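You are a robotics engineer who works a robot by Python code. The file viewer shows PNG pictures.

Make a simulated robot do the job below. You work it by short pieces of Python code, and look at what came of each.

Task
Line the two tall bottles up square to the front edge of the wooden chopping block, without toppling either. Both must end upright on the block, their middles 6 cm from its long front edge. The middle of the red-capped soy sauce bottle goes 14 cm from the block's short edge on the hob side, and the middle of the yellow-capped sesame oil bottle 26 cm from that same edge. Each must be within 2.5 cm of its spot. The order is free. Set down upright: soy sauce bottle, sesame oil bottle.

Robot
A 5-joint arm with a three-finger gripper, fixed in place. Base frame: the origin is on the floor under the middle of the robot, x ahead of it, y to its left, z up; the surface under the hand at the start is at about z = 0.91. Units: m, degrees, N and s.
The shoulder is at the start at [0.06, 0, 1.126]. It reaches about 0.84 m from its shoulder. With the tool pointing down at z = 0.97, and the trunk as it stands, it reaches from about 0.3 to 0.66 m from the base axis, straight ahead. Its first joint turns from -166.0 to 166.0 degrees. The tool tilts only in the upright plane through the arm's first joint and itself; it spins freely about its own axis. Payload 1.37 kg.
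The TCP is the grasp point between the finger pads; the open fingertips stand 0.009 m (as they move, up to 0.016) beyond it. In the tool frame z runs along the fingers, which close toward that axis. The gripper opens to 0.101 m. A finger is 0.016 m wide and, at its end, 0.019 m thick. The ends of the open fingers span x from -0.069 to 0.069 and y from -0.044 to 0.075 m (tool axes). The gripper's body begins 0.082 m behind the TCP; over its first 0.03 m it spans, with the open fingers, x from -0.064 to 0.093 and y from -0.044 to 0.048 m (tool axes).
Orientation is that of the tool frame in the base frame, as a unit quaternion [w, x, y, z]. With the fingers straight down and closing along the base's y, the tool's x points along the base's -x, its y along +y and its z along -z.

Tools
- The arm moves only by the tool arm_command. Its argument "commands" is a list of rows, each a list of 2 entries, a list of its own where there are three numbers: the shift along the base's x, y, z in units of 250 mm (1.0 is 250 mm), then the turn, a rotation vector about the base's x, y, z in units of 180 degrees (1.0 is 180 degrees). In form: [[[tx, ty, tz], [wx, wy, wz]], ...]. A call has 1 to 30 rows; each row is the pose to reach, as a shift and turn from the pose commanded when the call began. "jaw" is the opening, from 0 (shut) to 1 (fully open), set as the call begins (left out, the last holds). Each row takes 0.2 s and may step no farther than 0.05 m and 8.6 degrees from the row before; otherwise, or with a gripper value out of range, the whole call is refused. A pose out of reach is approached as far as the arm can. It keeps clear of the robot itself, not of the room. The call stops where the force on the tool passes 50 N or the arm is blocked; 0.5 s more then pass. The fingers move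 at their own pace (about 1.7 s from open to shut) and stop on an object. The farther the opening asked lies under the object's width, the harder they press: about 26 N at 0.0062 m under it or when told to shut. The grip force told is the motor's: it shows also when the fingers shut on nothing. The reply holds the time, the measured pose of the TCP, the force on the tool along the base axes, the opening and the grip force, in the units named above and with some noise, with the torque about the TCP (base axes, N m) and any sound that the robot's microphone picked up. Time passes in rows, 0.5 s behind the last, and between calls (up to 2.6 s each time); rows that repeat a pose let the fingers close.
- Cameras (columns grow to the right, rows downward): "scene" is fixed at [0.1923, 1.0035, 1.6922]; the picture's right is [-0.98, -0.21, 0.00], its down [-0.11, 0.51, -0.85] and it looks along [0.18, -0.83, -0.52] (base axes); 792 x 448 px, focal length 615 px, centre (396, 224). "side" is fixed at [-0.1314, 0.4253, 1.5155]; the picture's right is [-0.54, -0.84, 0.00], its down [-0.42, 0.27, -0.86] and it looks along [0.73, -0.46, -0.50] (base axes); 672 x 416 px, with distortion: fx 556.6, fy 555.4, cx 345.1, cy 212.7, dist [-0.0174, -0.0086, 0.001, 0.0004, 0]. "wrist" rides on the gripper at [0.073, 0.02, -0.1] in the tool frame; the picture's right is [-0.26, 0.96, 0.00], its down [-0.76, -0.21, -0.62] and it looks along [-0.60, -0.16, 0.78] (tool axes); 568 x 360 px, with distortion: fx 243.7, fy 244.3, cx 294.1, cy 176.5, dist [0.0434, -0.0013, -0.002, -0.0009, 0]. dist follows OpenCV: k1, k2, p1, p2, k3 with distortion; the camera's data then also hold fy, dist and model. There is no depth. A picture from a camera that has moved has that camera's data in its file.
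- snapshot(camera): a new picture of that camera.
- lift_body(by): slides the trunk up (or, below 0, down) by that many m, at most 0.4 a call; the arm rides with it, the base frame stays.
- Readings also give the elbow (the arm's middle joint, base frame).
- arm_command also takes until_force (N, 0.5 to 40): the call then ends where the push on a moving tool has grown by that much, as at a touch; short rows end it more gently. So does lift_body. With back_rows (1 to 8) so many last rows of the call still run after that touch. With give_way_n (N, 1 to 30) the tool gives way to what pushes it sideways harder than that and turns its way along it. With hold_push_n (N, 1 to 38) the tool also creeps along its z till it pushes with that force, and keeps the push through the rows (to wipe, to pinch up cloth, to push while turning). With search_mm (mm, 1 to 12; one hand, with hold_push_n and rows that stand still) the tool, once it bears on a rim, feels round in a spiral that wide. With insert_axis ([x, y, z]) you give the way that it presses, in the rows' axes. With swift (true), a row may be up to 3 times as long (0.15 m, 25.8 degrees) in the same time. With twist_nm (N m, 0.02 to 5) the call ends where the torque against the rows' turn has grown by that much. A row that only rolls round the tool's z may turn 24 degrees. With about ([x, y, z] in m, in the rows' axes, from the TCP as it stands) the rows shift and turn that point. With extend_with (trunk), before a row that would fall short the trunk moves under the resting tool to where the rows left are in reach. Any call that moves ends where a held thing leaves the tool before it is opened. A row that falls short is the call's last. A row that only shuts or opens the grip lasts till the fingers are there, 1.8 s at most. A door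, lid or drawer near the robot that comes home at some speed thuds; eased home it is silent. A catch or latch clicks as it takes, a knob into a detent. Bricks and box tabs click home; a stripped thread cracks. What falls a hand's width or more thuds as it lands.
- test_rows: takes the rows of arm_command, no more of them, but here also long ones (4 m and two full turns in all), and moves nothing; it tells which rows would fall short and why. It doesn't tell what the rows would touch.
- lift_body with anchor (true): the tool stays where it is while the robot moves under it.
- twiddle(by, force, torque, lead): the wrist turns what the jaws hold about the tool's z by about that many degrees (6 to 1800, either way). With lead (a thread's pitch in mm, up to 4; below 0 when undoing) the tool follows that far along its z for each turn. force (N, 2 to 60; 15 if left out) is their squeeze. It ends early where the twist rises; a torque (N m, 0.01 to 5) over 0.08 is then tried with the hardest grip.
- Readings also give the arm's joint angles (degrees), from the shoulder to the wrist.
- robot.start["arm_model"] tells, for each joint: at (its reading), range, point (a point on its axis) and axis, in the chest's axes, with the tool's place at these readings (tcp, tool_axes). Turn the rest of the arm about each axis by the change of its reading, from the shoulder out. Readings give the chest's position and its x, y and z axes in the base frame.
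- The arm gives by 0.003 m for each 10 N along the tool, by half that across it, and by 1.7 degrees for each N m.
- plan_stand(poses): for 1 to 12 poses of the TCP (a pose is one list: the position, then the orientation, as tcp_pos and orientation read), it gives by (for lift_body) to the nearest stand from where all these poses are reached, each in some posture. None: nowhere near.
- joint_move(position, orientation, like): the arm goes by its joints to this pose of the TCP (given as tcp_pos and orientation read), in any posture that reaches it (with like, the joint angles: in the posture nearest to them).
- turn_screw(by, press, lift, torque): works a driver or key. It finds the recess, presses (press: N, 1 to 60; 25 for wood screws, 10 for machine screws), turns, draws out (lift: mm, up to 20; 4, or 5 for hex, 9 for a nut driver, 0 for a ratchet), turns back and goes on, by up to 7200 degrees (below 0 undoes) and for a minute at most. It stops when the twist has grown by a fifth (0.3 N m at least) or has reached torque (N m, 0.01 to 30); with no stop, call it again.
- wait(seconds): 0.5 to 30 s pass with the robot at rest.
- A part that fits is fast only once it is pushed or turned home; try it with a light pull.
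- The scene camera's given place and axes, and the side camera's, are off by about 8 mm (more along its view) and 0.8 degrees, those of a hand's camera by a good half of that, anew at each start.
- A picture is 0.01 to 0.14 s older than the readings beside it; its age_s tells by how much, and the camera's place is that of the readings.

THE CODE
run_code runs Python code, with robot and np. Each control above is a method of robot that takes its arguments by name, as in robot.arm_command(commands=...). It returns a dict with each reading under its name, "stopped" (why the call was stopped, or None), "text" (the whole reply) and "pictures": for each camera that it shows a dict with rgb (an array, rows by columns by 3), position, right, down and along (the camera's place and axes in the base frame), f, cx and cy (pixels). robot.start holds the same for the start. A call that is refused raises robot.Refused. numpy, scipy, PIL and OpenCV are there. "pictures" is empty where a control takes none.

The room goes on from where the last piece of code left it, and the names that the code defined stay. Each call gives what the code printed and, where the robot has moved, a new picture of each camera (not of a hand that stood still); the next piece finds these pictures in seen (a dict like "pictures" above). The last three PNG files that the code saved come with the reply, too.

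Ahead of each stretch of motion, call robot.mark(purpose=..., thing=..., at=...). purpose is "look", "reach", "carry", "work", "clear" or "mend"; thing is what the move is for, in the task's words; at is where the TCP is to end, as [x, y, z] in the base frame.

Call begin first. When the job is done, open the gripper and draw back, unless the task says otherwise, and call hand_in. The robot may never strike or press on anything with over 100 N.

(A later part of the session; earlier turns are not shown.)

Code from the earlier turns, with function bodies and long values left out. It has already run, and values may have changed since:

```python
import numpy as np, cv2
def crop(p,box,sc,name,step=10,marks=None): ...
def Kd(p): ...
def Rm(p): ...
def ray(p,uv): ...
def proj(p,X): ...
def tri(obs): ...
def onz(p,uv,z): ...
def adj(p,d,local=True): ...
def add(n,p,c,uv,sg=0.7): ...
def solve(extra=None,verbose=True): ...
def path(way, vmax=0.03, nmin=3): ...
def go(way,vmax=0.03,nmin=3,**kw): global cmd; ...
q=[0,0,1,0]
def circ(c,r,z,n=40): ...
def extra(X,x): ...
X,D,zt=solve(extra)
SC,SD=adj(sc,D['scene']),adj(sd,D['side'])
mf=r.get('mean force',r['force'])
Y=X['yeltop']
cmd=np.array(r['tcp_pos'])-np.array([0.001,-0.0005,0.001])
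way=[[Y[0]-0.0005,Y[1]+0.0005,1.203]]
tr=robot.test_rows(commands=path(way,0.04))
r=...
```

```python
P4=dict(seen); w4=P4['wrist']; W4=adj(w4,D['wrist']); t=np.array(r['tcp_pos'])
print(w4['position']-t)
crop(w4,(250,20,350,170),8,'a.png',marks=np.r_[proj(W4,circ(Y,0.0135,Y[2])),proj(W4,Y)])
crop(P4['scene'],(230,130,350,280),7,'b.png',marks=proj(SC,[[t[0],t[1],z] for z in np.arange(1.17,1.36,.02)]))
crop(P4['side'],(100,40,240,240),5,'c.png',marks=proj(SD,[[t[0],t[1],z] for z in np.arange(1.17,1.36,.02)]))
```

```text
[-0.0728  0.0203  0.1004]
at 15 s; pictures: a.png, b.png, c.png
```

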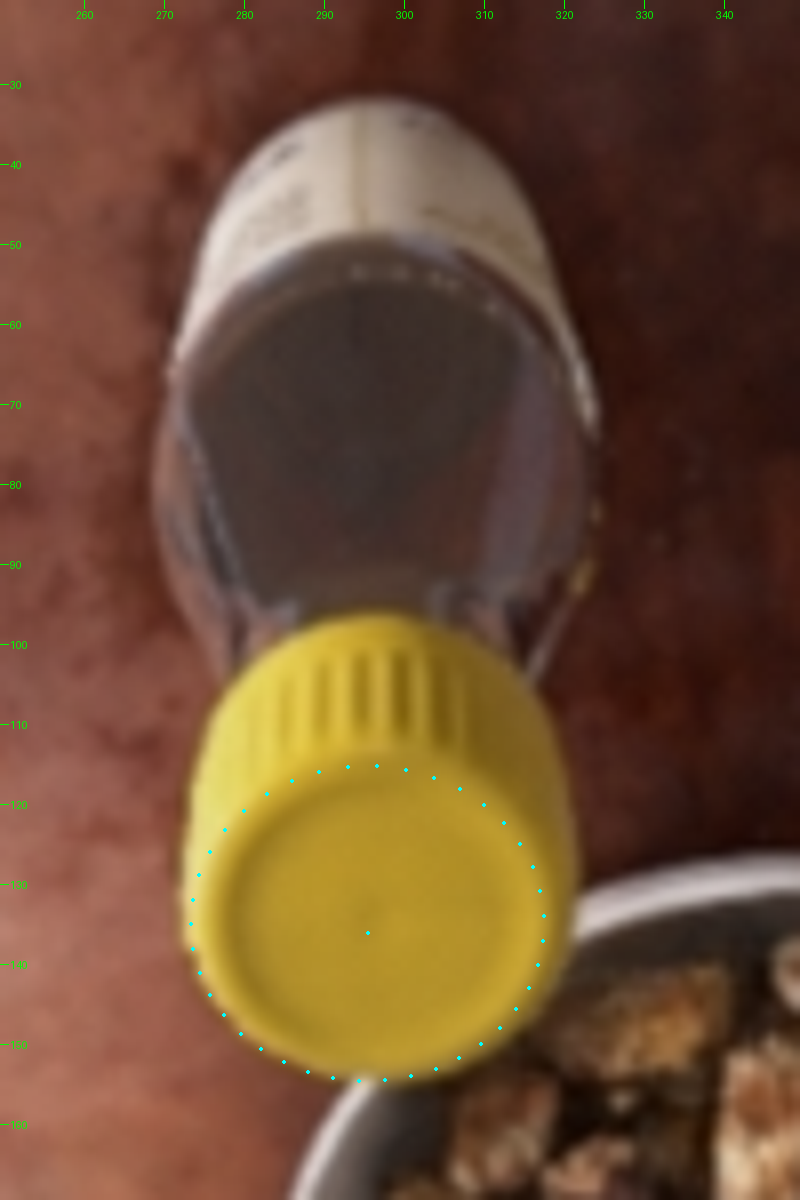

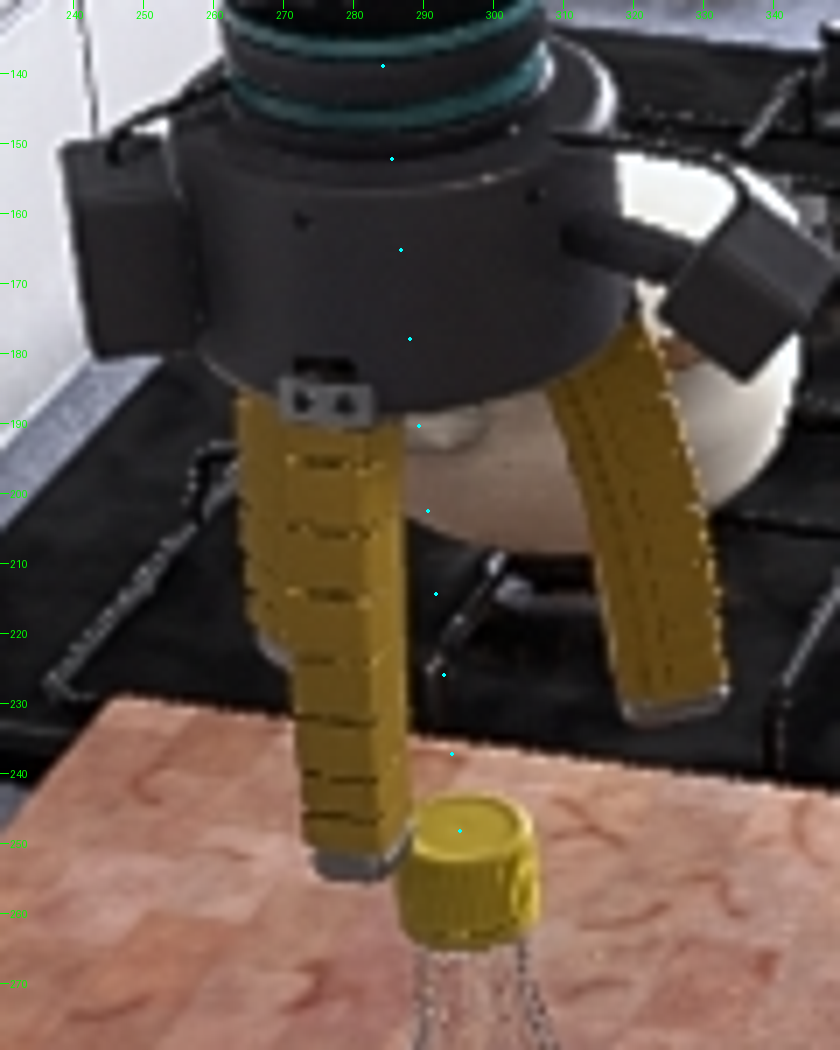

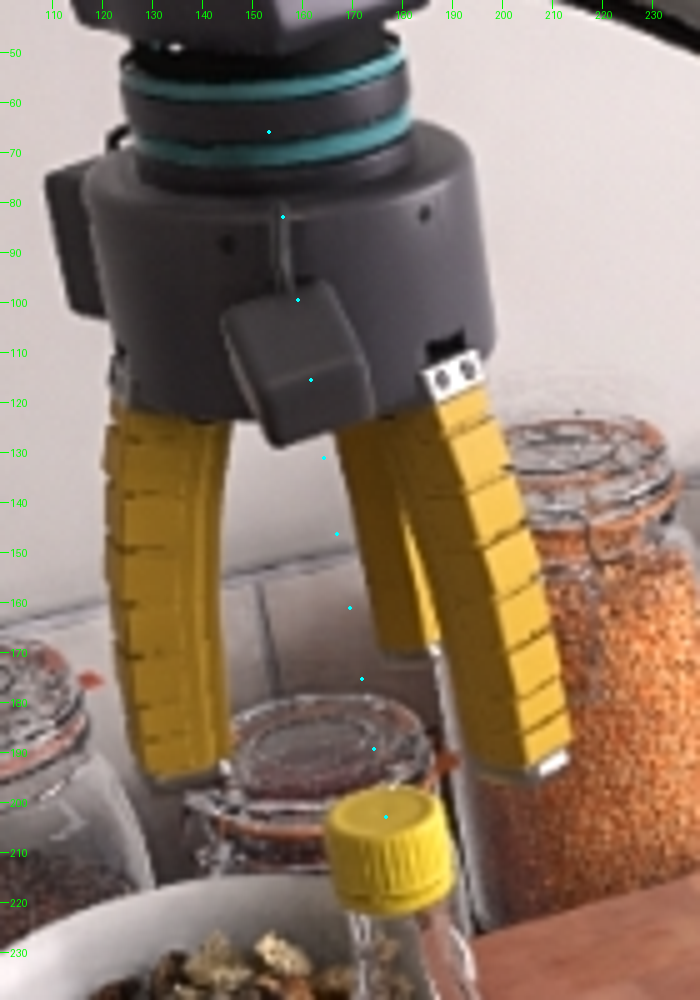

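```python
print(onz(W4,(297,133.8),Y[2]))
r=go([cmd+np.array([-0.0018,0.0008,1.159-1.2063])],vmax=0.02,jaw=0.5)
P5=dict(seen); w5=r['pictures'].get('wrist') or robot.snapshot(camera='wrist')['pictures']['wrist']
t=np.array(r['tcp_pos']); W5=adj(w5,D['wrist'])
crop(w5,(220,70,400,230),6,'a.png',marks=np.r_[proj(W5,circ(t,0.0135,Y[2])),proj(W5,[t[0],t[1],Y[2]])])
```

```text
[0.5184617  0.27467736 1.17188942]
t: 16.5
tcp_pos: [0.5195, 0.2754, 1.1603]
orientation: [0.0, 0.001, 1.0, -0.001]
force: [-0.3, 0.5, 0.1]
moment: [-0.05, 0.0, -0.01]
gripper_width: 0.0499
gripper_force: 2.5
joint angles: [-30.8, 46.6, 0.0, 49.2, 0.0, 84.3, 30.8]
elbow: [0.2913, 0.1393, 1.391]
joints allow a turn about the tool's z of: [140.0, -200.0]
trunk travel left (down, up): [-0.58, 0.01]
chest position: [0.0001, 0.0018, 1.1805]
chest axes: [[1.0, 0.0, -0.0001], [0.0, 1.0, -0.0015], [0.0001, 0.0015, 1.0]]
at 17 s; pictures: scene, wrist, side, a.png
```

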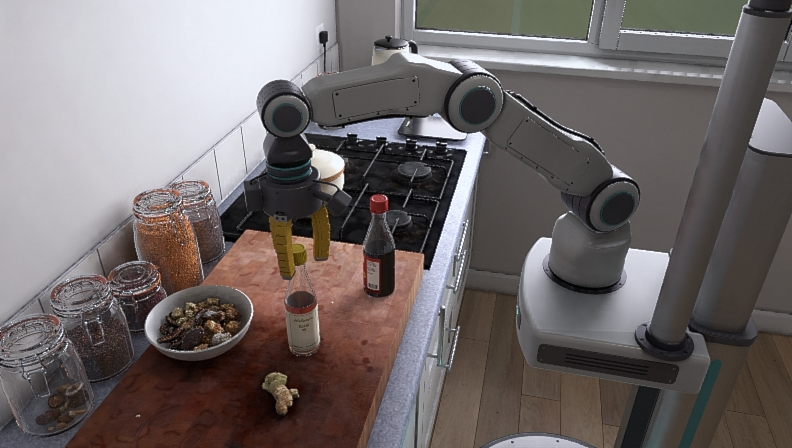

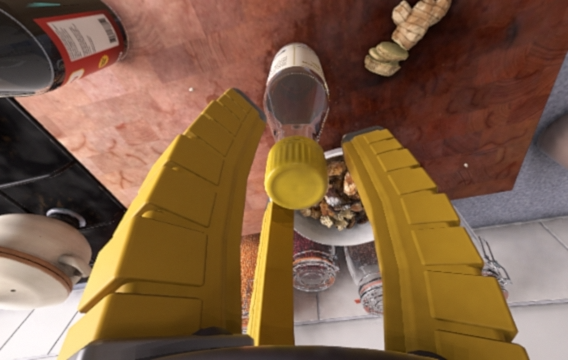

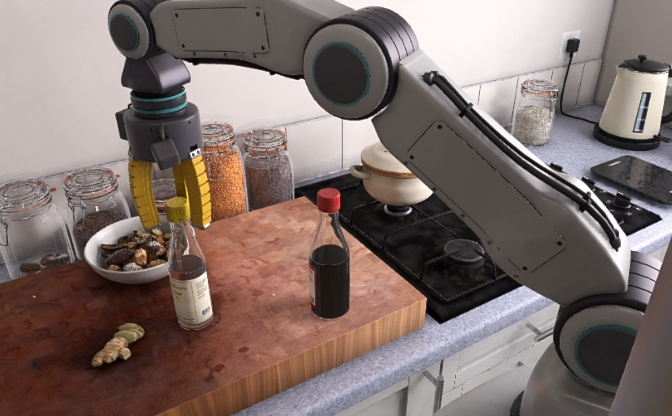

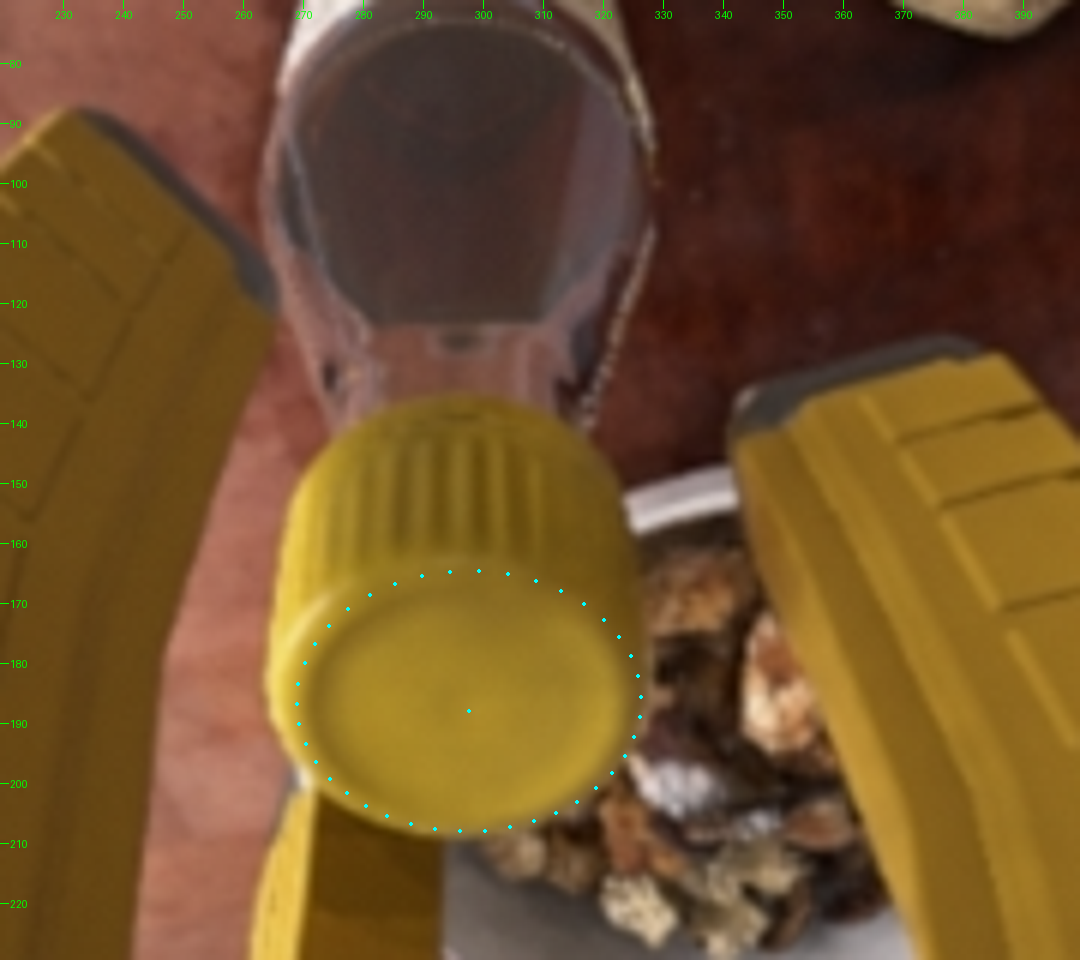

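```python
r=robot.arm_command(commands=[[[0,0,0],[0,0,0]]],jaw=0.0); print(r['text'])
t=np.array(r['tcp_pos']); off=cmd-t; zpick=cmd[2]
SES=np.array([0.4388,0.2112])
if 0.018<r['gripper_width']<0.033 and r['gripper_force']>20:
    robot.mark(purpose='carry',thing='sesame oil bottle',at=[0.439,0.211,1.161])
    e=SES+off[:2]
    way=[[cmd[0],cmd[1],zpick+0.03],[e[0],e[1],zpick+0.03],[e[0],e[1],zpick+0.010]]
    tr=robot.test_rows(commands=path(way,0.022)); print(tr['text'])
    if 'every row' in tr['text']: r=go(way,vmax=0.022)
```

```text
t: 17.8
tcp_pos: [0.5188, 0.2767, 1.1604]
orientation: [0.0, 0.0, 1.0, -0.001]
force: [0.2, 0.0, 3.1]
mean force: [0.1, 0.26, 1.18]
moment: [-0.03, 0.02, 0.0]
gripper_width: 0.0225
gripper_force: 27.8
joint angles: [-30.8, 46.6, 0.0, 48.9, 0.0, 84.5, 30.8]
elbow: [0.2913, 0.1393, 1.391]
joints allow a turn about the tool's z of: [140.0, -200.0]
trunk travel left (down, up): [-0.58, 0.01]
chest position: [-0.0001, 0.0017, 1.1805]
chest axes: [[1.0, 0.0, 0.0], [0.0, 1.0, -0.0014], [0.0, 0.0014, 1.0]]
every row is in reach
t: 20.0
tcp_pos: [0.4401, 0.2101, 1.1683]
orientation: [0.0, 0.001, 1.0, -0.002]
force: [0.2, 0.8, -3.2]
moment: [-0.01, -0.02, 0.0]
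gripper_width: 0.0197
gripper_force: 28.0
joint angles: [-28.7, 25.3, 0.0, 86.7, 0.0, 68.1, 28.7]
elbow: [0.2165, 0.083, 1.4698]
joints allow a turn about the tool's z of: [140.0, -200.0]
trunk travel left (down, up): [-0.58, 0.01]
chest position: [-0.0, 0.0017, 1.1805]
chest axes: [[1.0, 0.0, -0.0001], [0.0, 1.0, -0.0013], [0.0001, 0.0013, 1.0]]
at 20 s; pictures: scene, wrist, side
```

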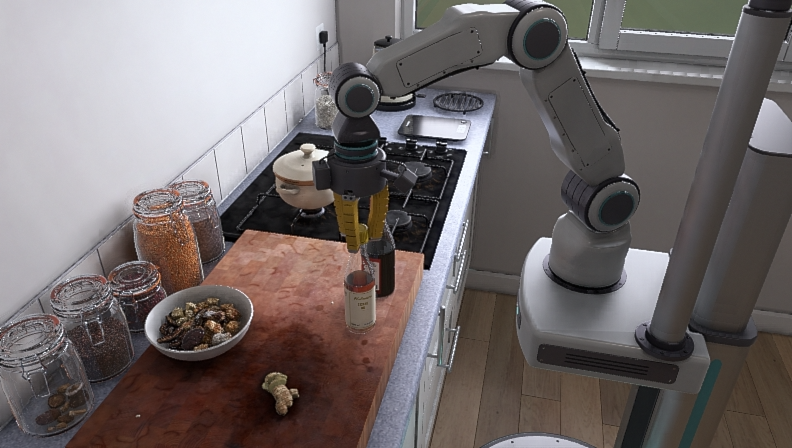

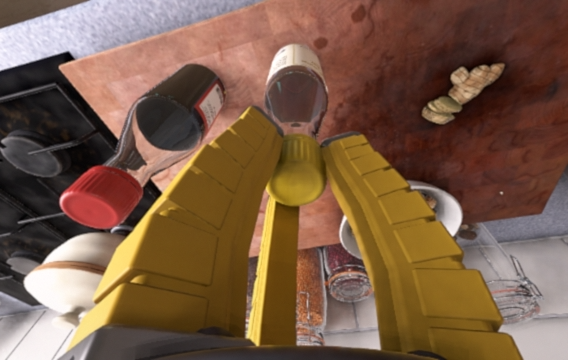

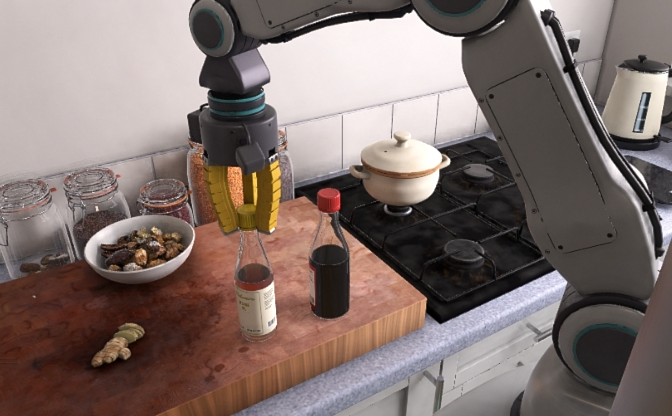

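```python
w6=seen['wrist']; W6=adj(w6,D['wrist'])
print('corner',onz(W6,(58.5,66.5),zt),'edge',onz(W6,(268,0),zt))
d=np.array([-0.001,0.001,0])
rows=[[list((d*min(1,k/2)+np.array([0,0,z]))/0.25),[0,0,0]] for k,z in enumerate([-0.003,-0.0055,-0.007,-0.0075,-0.0075,-0.0075],1)]
r=robot.arm_command(commands=rows,until_force=8); print(r['text'])
```

```text
corner [ 0.37650643 -0.04718731  0.97121503] edge [0.37709184 0.19723885 0.97121503]
t: 21.4
tcp_pos: [0.4385, 0.2099, 1.1626]
orientation: [-0.001, 0.001, 1.0, -0.002]
force: [-0.3, -0.2, -2.7]
mean force: [0.32, 0.12, -3.16]
moment: [-0.02, 0.03, -0.01]
gripper_width: 0.0197
gripper_force: 28.1
joint angles: [-28.9, 25.5, 0.0, 87.9, 0.0, 66.8, 29.0]
elbow: [0.2177, 0.0864, 1.4725]
joints allow a turn about the tool's z of: [140.0, -200.0]
trunk travel left (down, up): [-0.58, 0.01]
chest position: [-0.0001, 0.0017, 1.1805]
chest axes: [[1.0, 0.0, 0.0], [0.0, 1.0, -0.0013], [0.0, 0.0013, 1.0]]
at 21 s; pictures: scene, wrist, side
```

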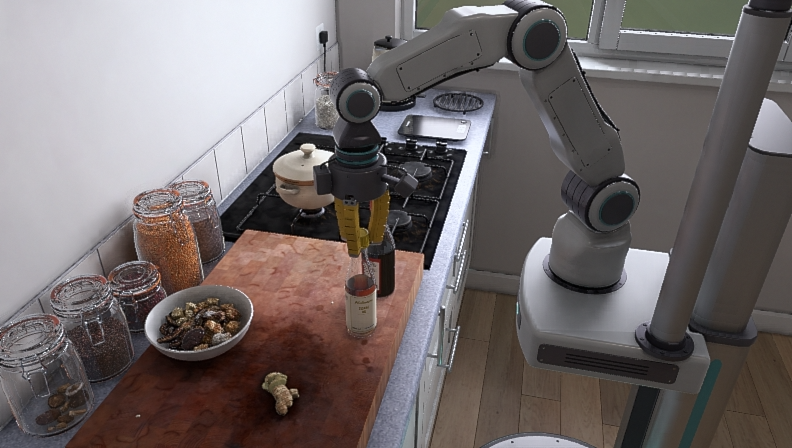

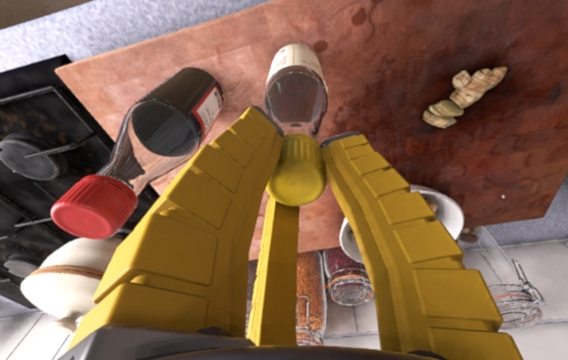

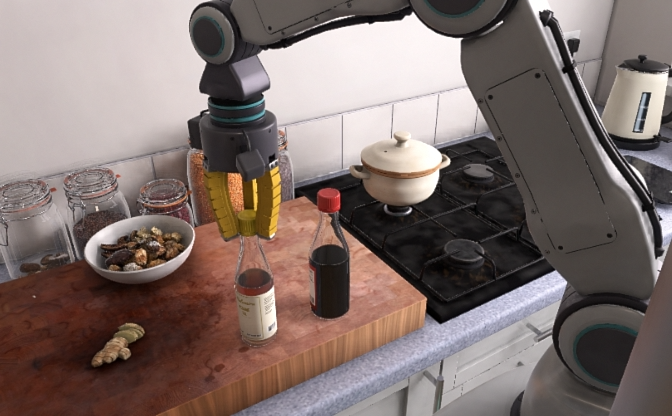

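```python
r=robot.arm_command(commands=[[[0,0,-0.002/0.25],[0,0,0]]]*4); print(r['text'])
mf=r.get('mean force',r['force'])
if mf[2]>-1.5:
    robot.mark(purpose='clear',thing='sesame oil bottle',at=[0.40,0.20,1.28])
    r=robot.arm_command(commands=[[[0,0,0],[0,0,0]]],jaw=0.6); print(r['text'])
```

```text
t: 22.3
tcp_pos: [0.4387, 0.2106, 1.1613]
orientation: [0.0, 0.001, 1.0, -0.002]
force: [0.3, 0.3, -0.1]
mean force: [0.58, 0.09, -0.08]
moment: [-0.02, -0.04, 0.01]
gripper_width: 0.0197
gripper_force: 27.7
joint angles: [-28.9, 25.6, 0.0, 87.9, 0.0, 66.6, 29.0]
elbow: [0.2177, 0.0864, 1.4725]
joints allow a turn about the tool's z of: [140.0, -200.0]
trunk travel left (down, up): [-0.58, 0.01]
chest position: [-0.0002, 0.0015, 1.1805]
chest axes: [[1.0, 0.0, 0.0001], [0.0, 1.0, -0.0012], [-0.0001, 0.0012, 1.0]]
t: 23.1
tcp_pos: [0.4375, 0.2111, 1.1604]
orientation: [0.0, 0.0, 1.0, -0.002]
force: [0.4, 0.8, 0.1]
mean force: [0.08, 0.04, 0.75]
moment: [-0.03, 0.0, 0.03]
gripper_width: 0.0594
gripper_force: 2.8
joint angles: [-29.0, 25.6, 0.0, 88.3, 0.0, 66.3, 29.0]
elbow: [0.2177, 0.0864, 1.4725]
joints allow a turn about the tool's z of: [140.0, -200.0]
trunk travel left (down, up): [-0.58, 0.01]
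chest position: [-0.0003, 0.0016, 1.1805]
chest axes: [[1.0, 0.0, 0.0001], [0.0, 1.0, -0.0012], [-0.0001, 0.0012, 1.0]]
at 23 s; pictures: scene, wrist, side
```

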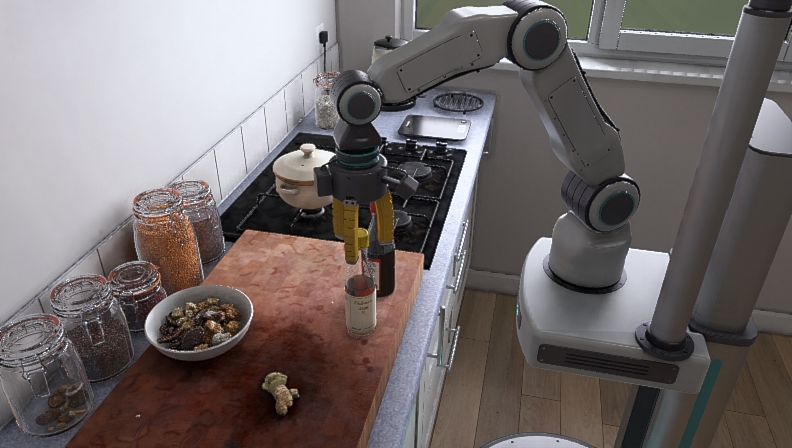

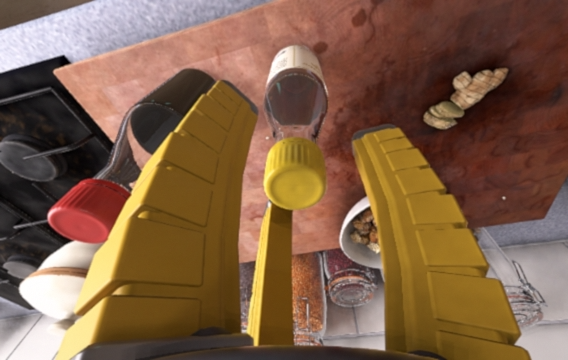

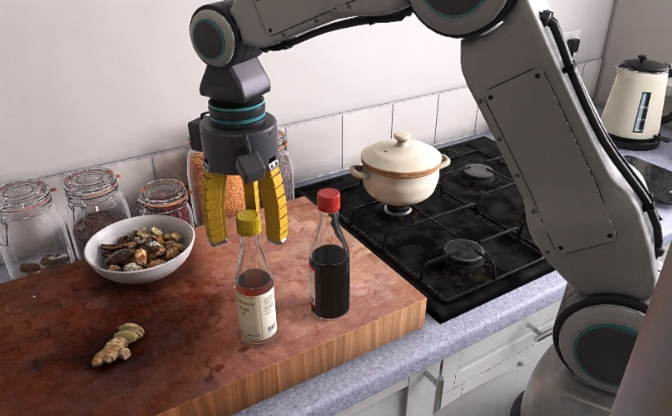

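```python
cmd=np.array(r['tcp_pos'],float)
way=[[cmd[0],cmd[1],1.25],[0.40,0.20,1.30]]
robot.mark(purpose='clear',thing='sesame oil bottle',at=way[-1])
tr=robot.test_rows(commands=path(way,0.035)); print(tr['text'])
if 'every row' in tr['text']: r=go(way,vmax=0.035,jaw=1.0)
```

```text
every row is in reach
t: 25.0
tcp_pos: [0.4007, 0.199, 1.3]
orientation: [0.001, 0.0, 1.0, 0.0]
force: [0.5, -0.1, 0.1]
moment: [0.0, 0.02, -0.02]
gripper_width: 0.0982
gripper_force: 0.1
joint angles: [-30.1, 16.6, 0.0, 72.2, 0.0, 91.1, 30.1]
elbow: [0.1722, 0.0659, 1.4933]
joints allow a turn about the tool's z of: [140.0, -200.0]
trunk travel left (down, up): [-0.58, 0.01]
chest position: [-0.0001, 0.0013, 1.1798]
chest axes: [[1.0, 0.0, 0.0003], [0.0, 1.0, -0.0012], [-0.0003, 0.0012, 1.0]]
at 25 s; pictures: scene, wrist, side
```

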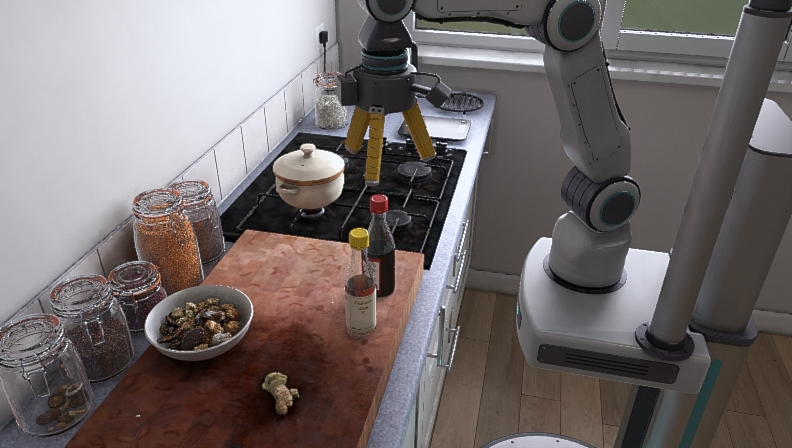

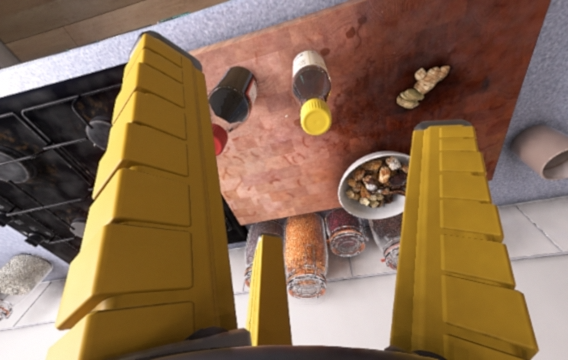

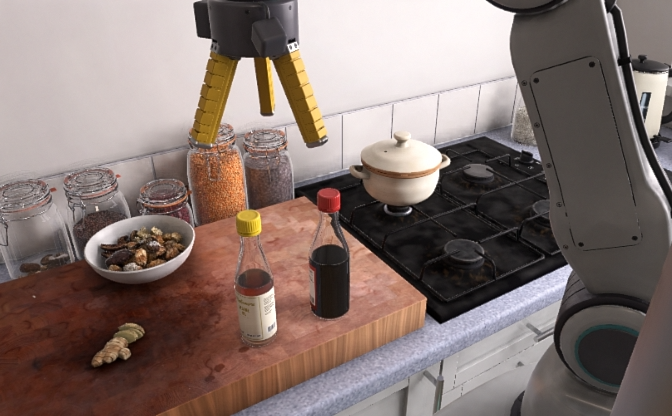

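```python
PF=dict(seen)
R_=tri([(SC,(378.8,198.2)),(SD,(328.6,192.3))]); Y_=tri([(SC,(358.8,232)),(SD,(247.8,214.5))])
C=X['cornerF']
for n,(p,e) in [('soy',R_),('sesame',Y_)]: print(n,p.round(4),e,'from front %.3f, from hob edge %.3f'%(p[0]-C[0],p[1]-C[1]))
m=np.r_[[R_[0],Y_[0]],circ(R_[0],0.028,zt),circ(Y_[0],0.025,zt)]
crop(PF['scene'],(320,180,440,350),6,'a.png',marks=proj(SC,m))
crop(PF['side'],(210,170,440,380),5,'b.png',marks=proj(SD,m))
```

```text
soy [0.4359 0.0925 1.1711] [0.0006, 0.0006] from front 0.058, from hob edge 0.140
sesame [0.4387 0.2087 1.1719] [0.0003, 0.0003] from front 0.061, from hob edge 0.256
at 25 s; pictures: a.png, b.png
```

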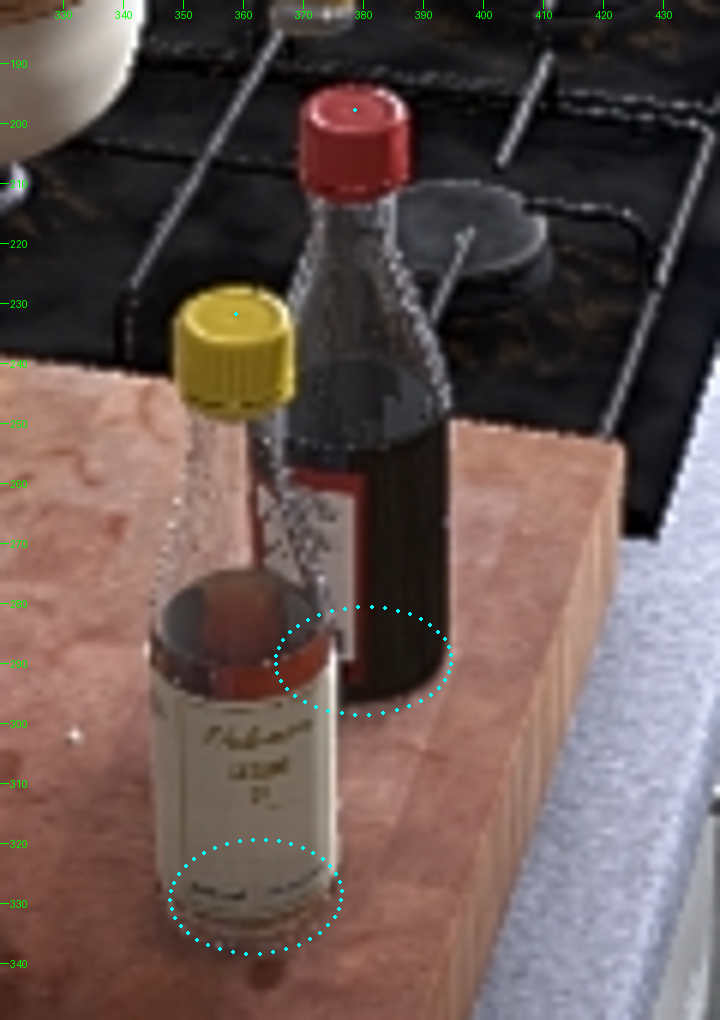

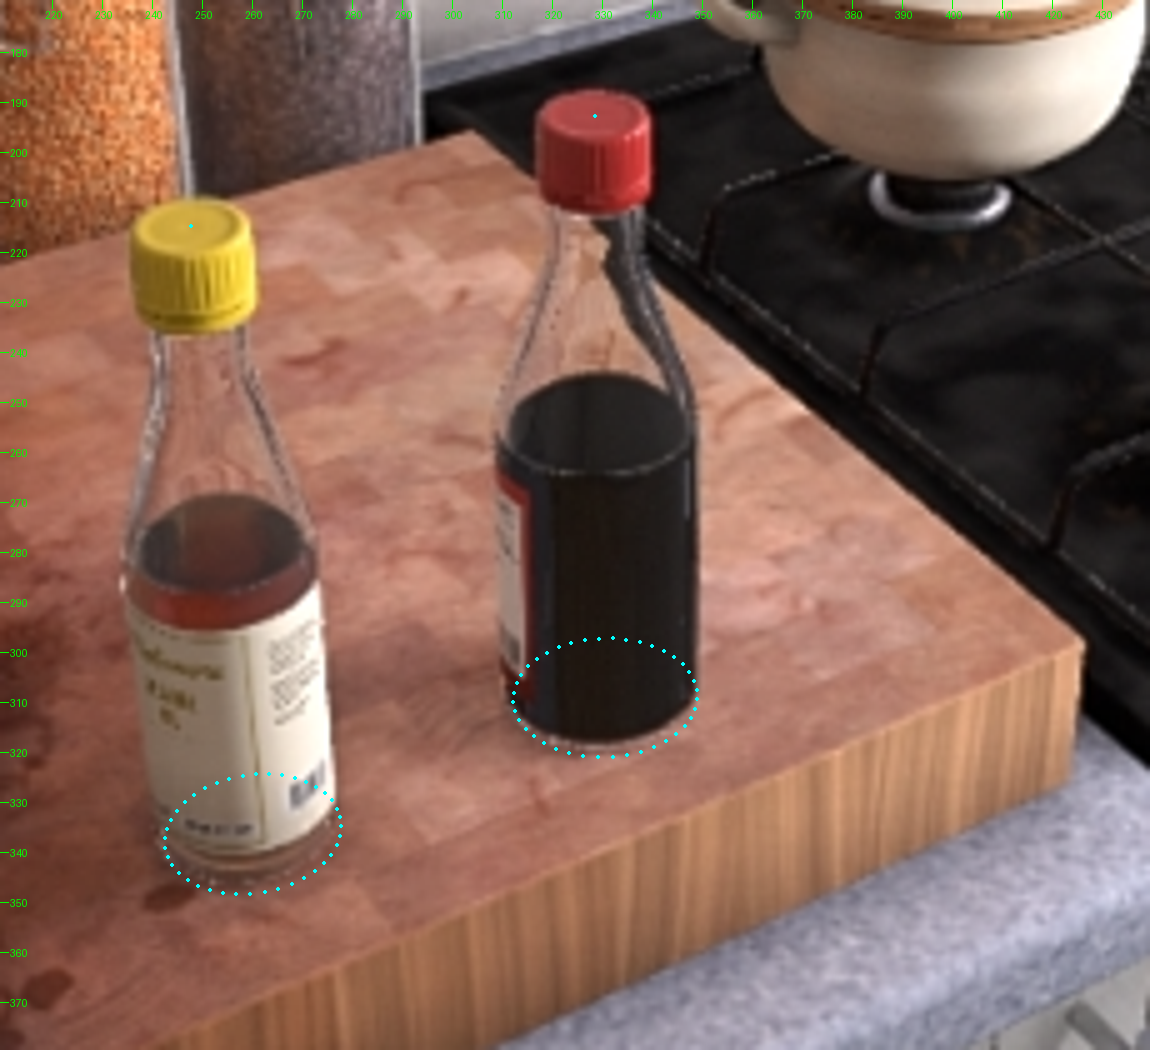

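Request:
hand_in()

```text
Handed in.
```

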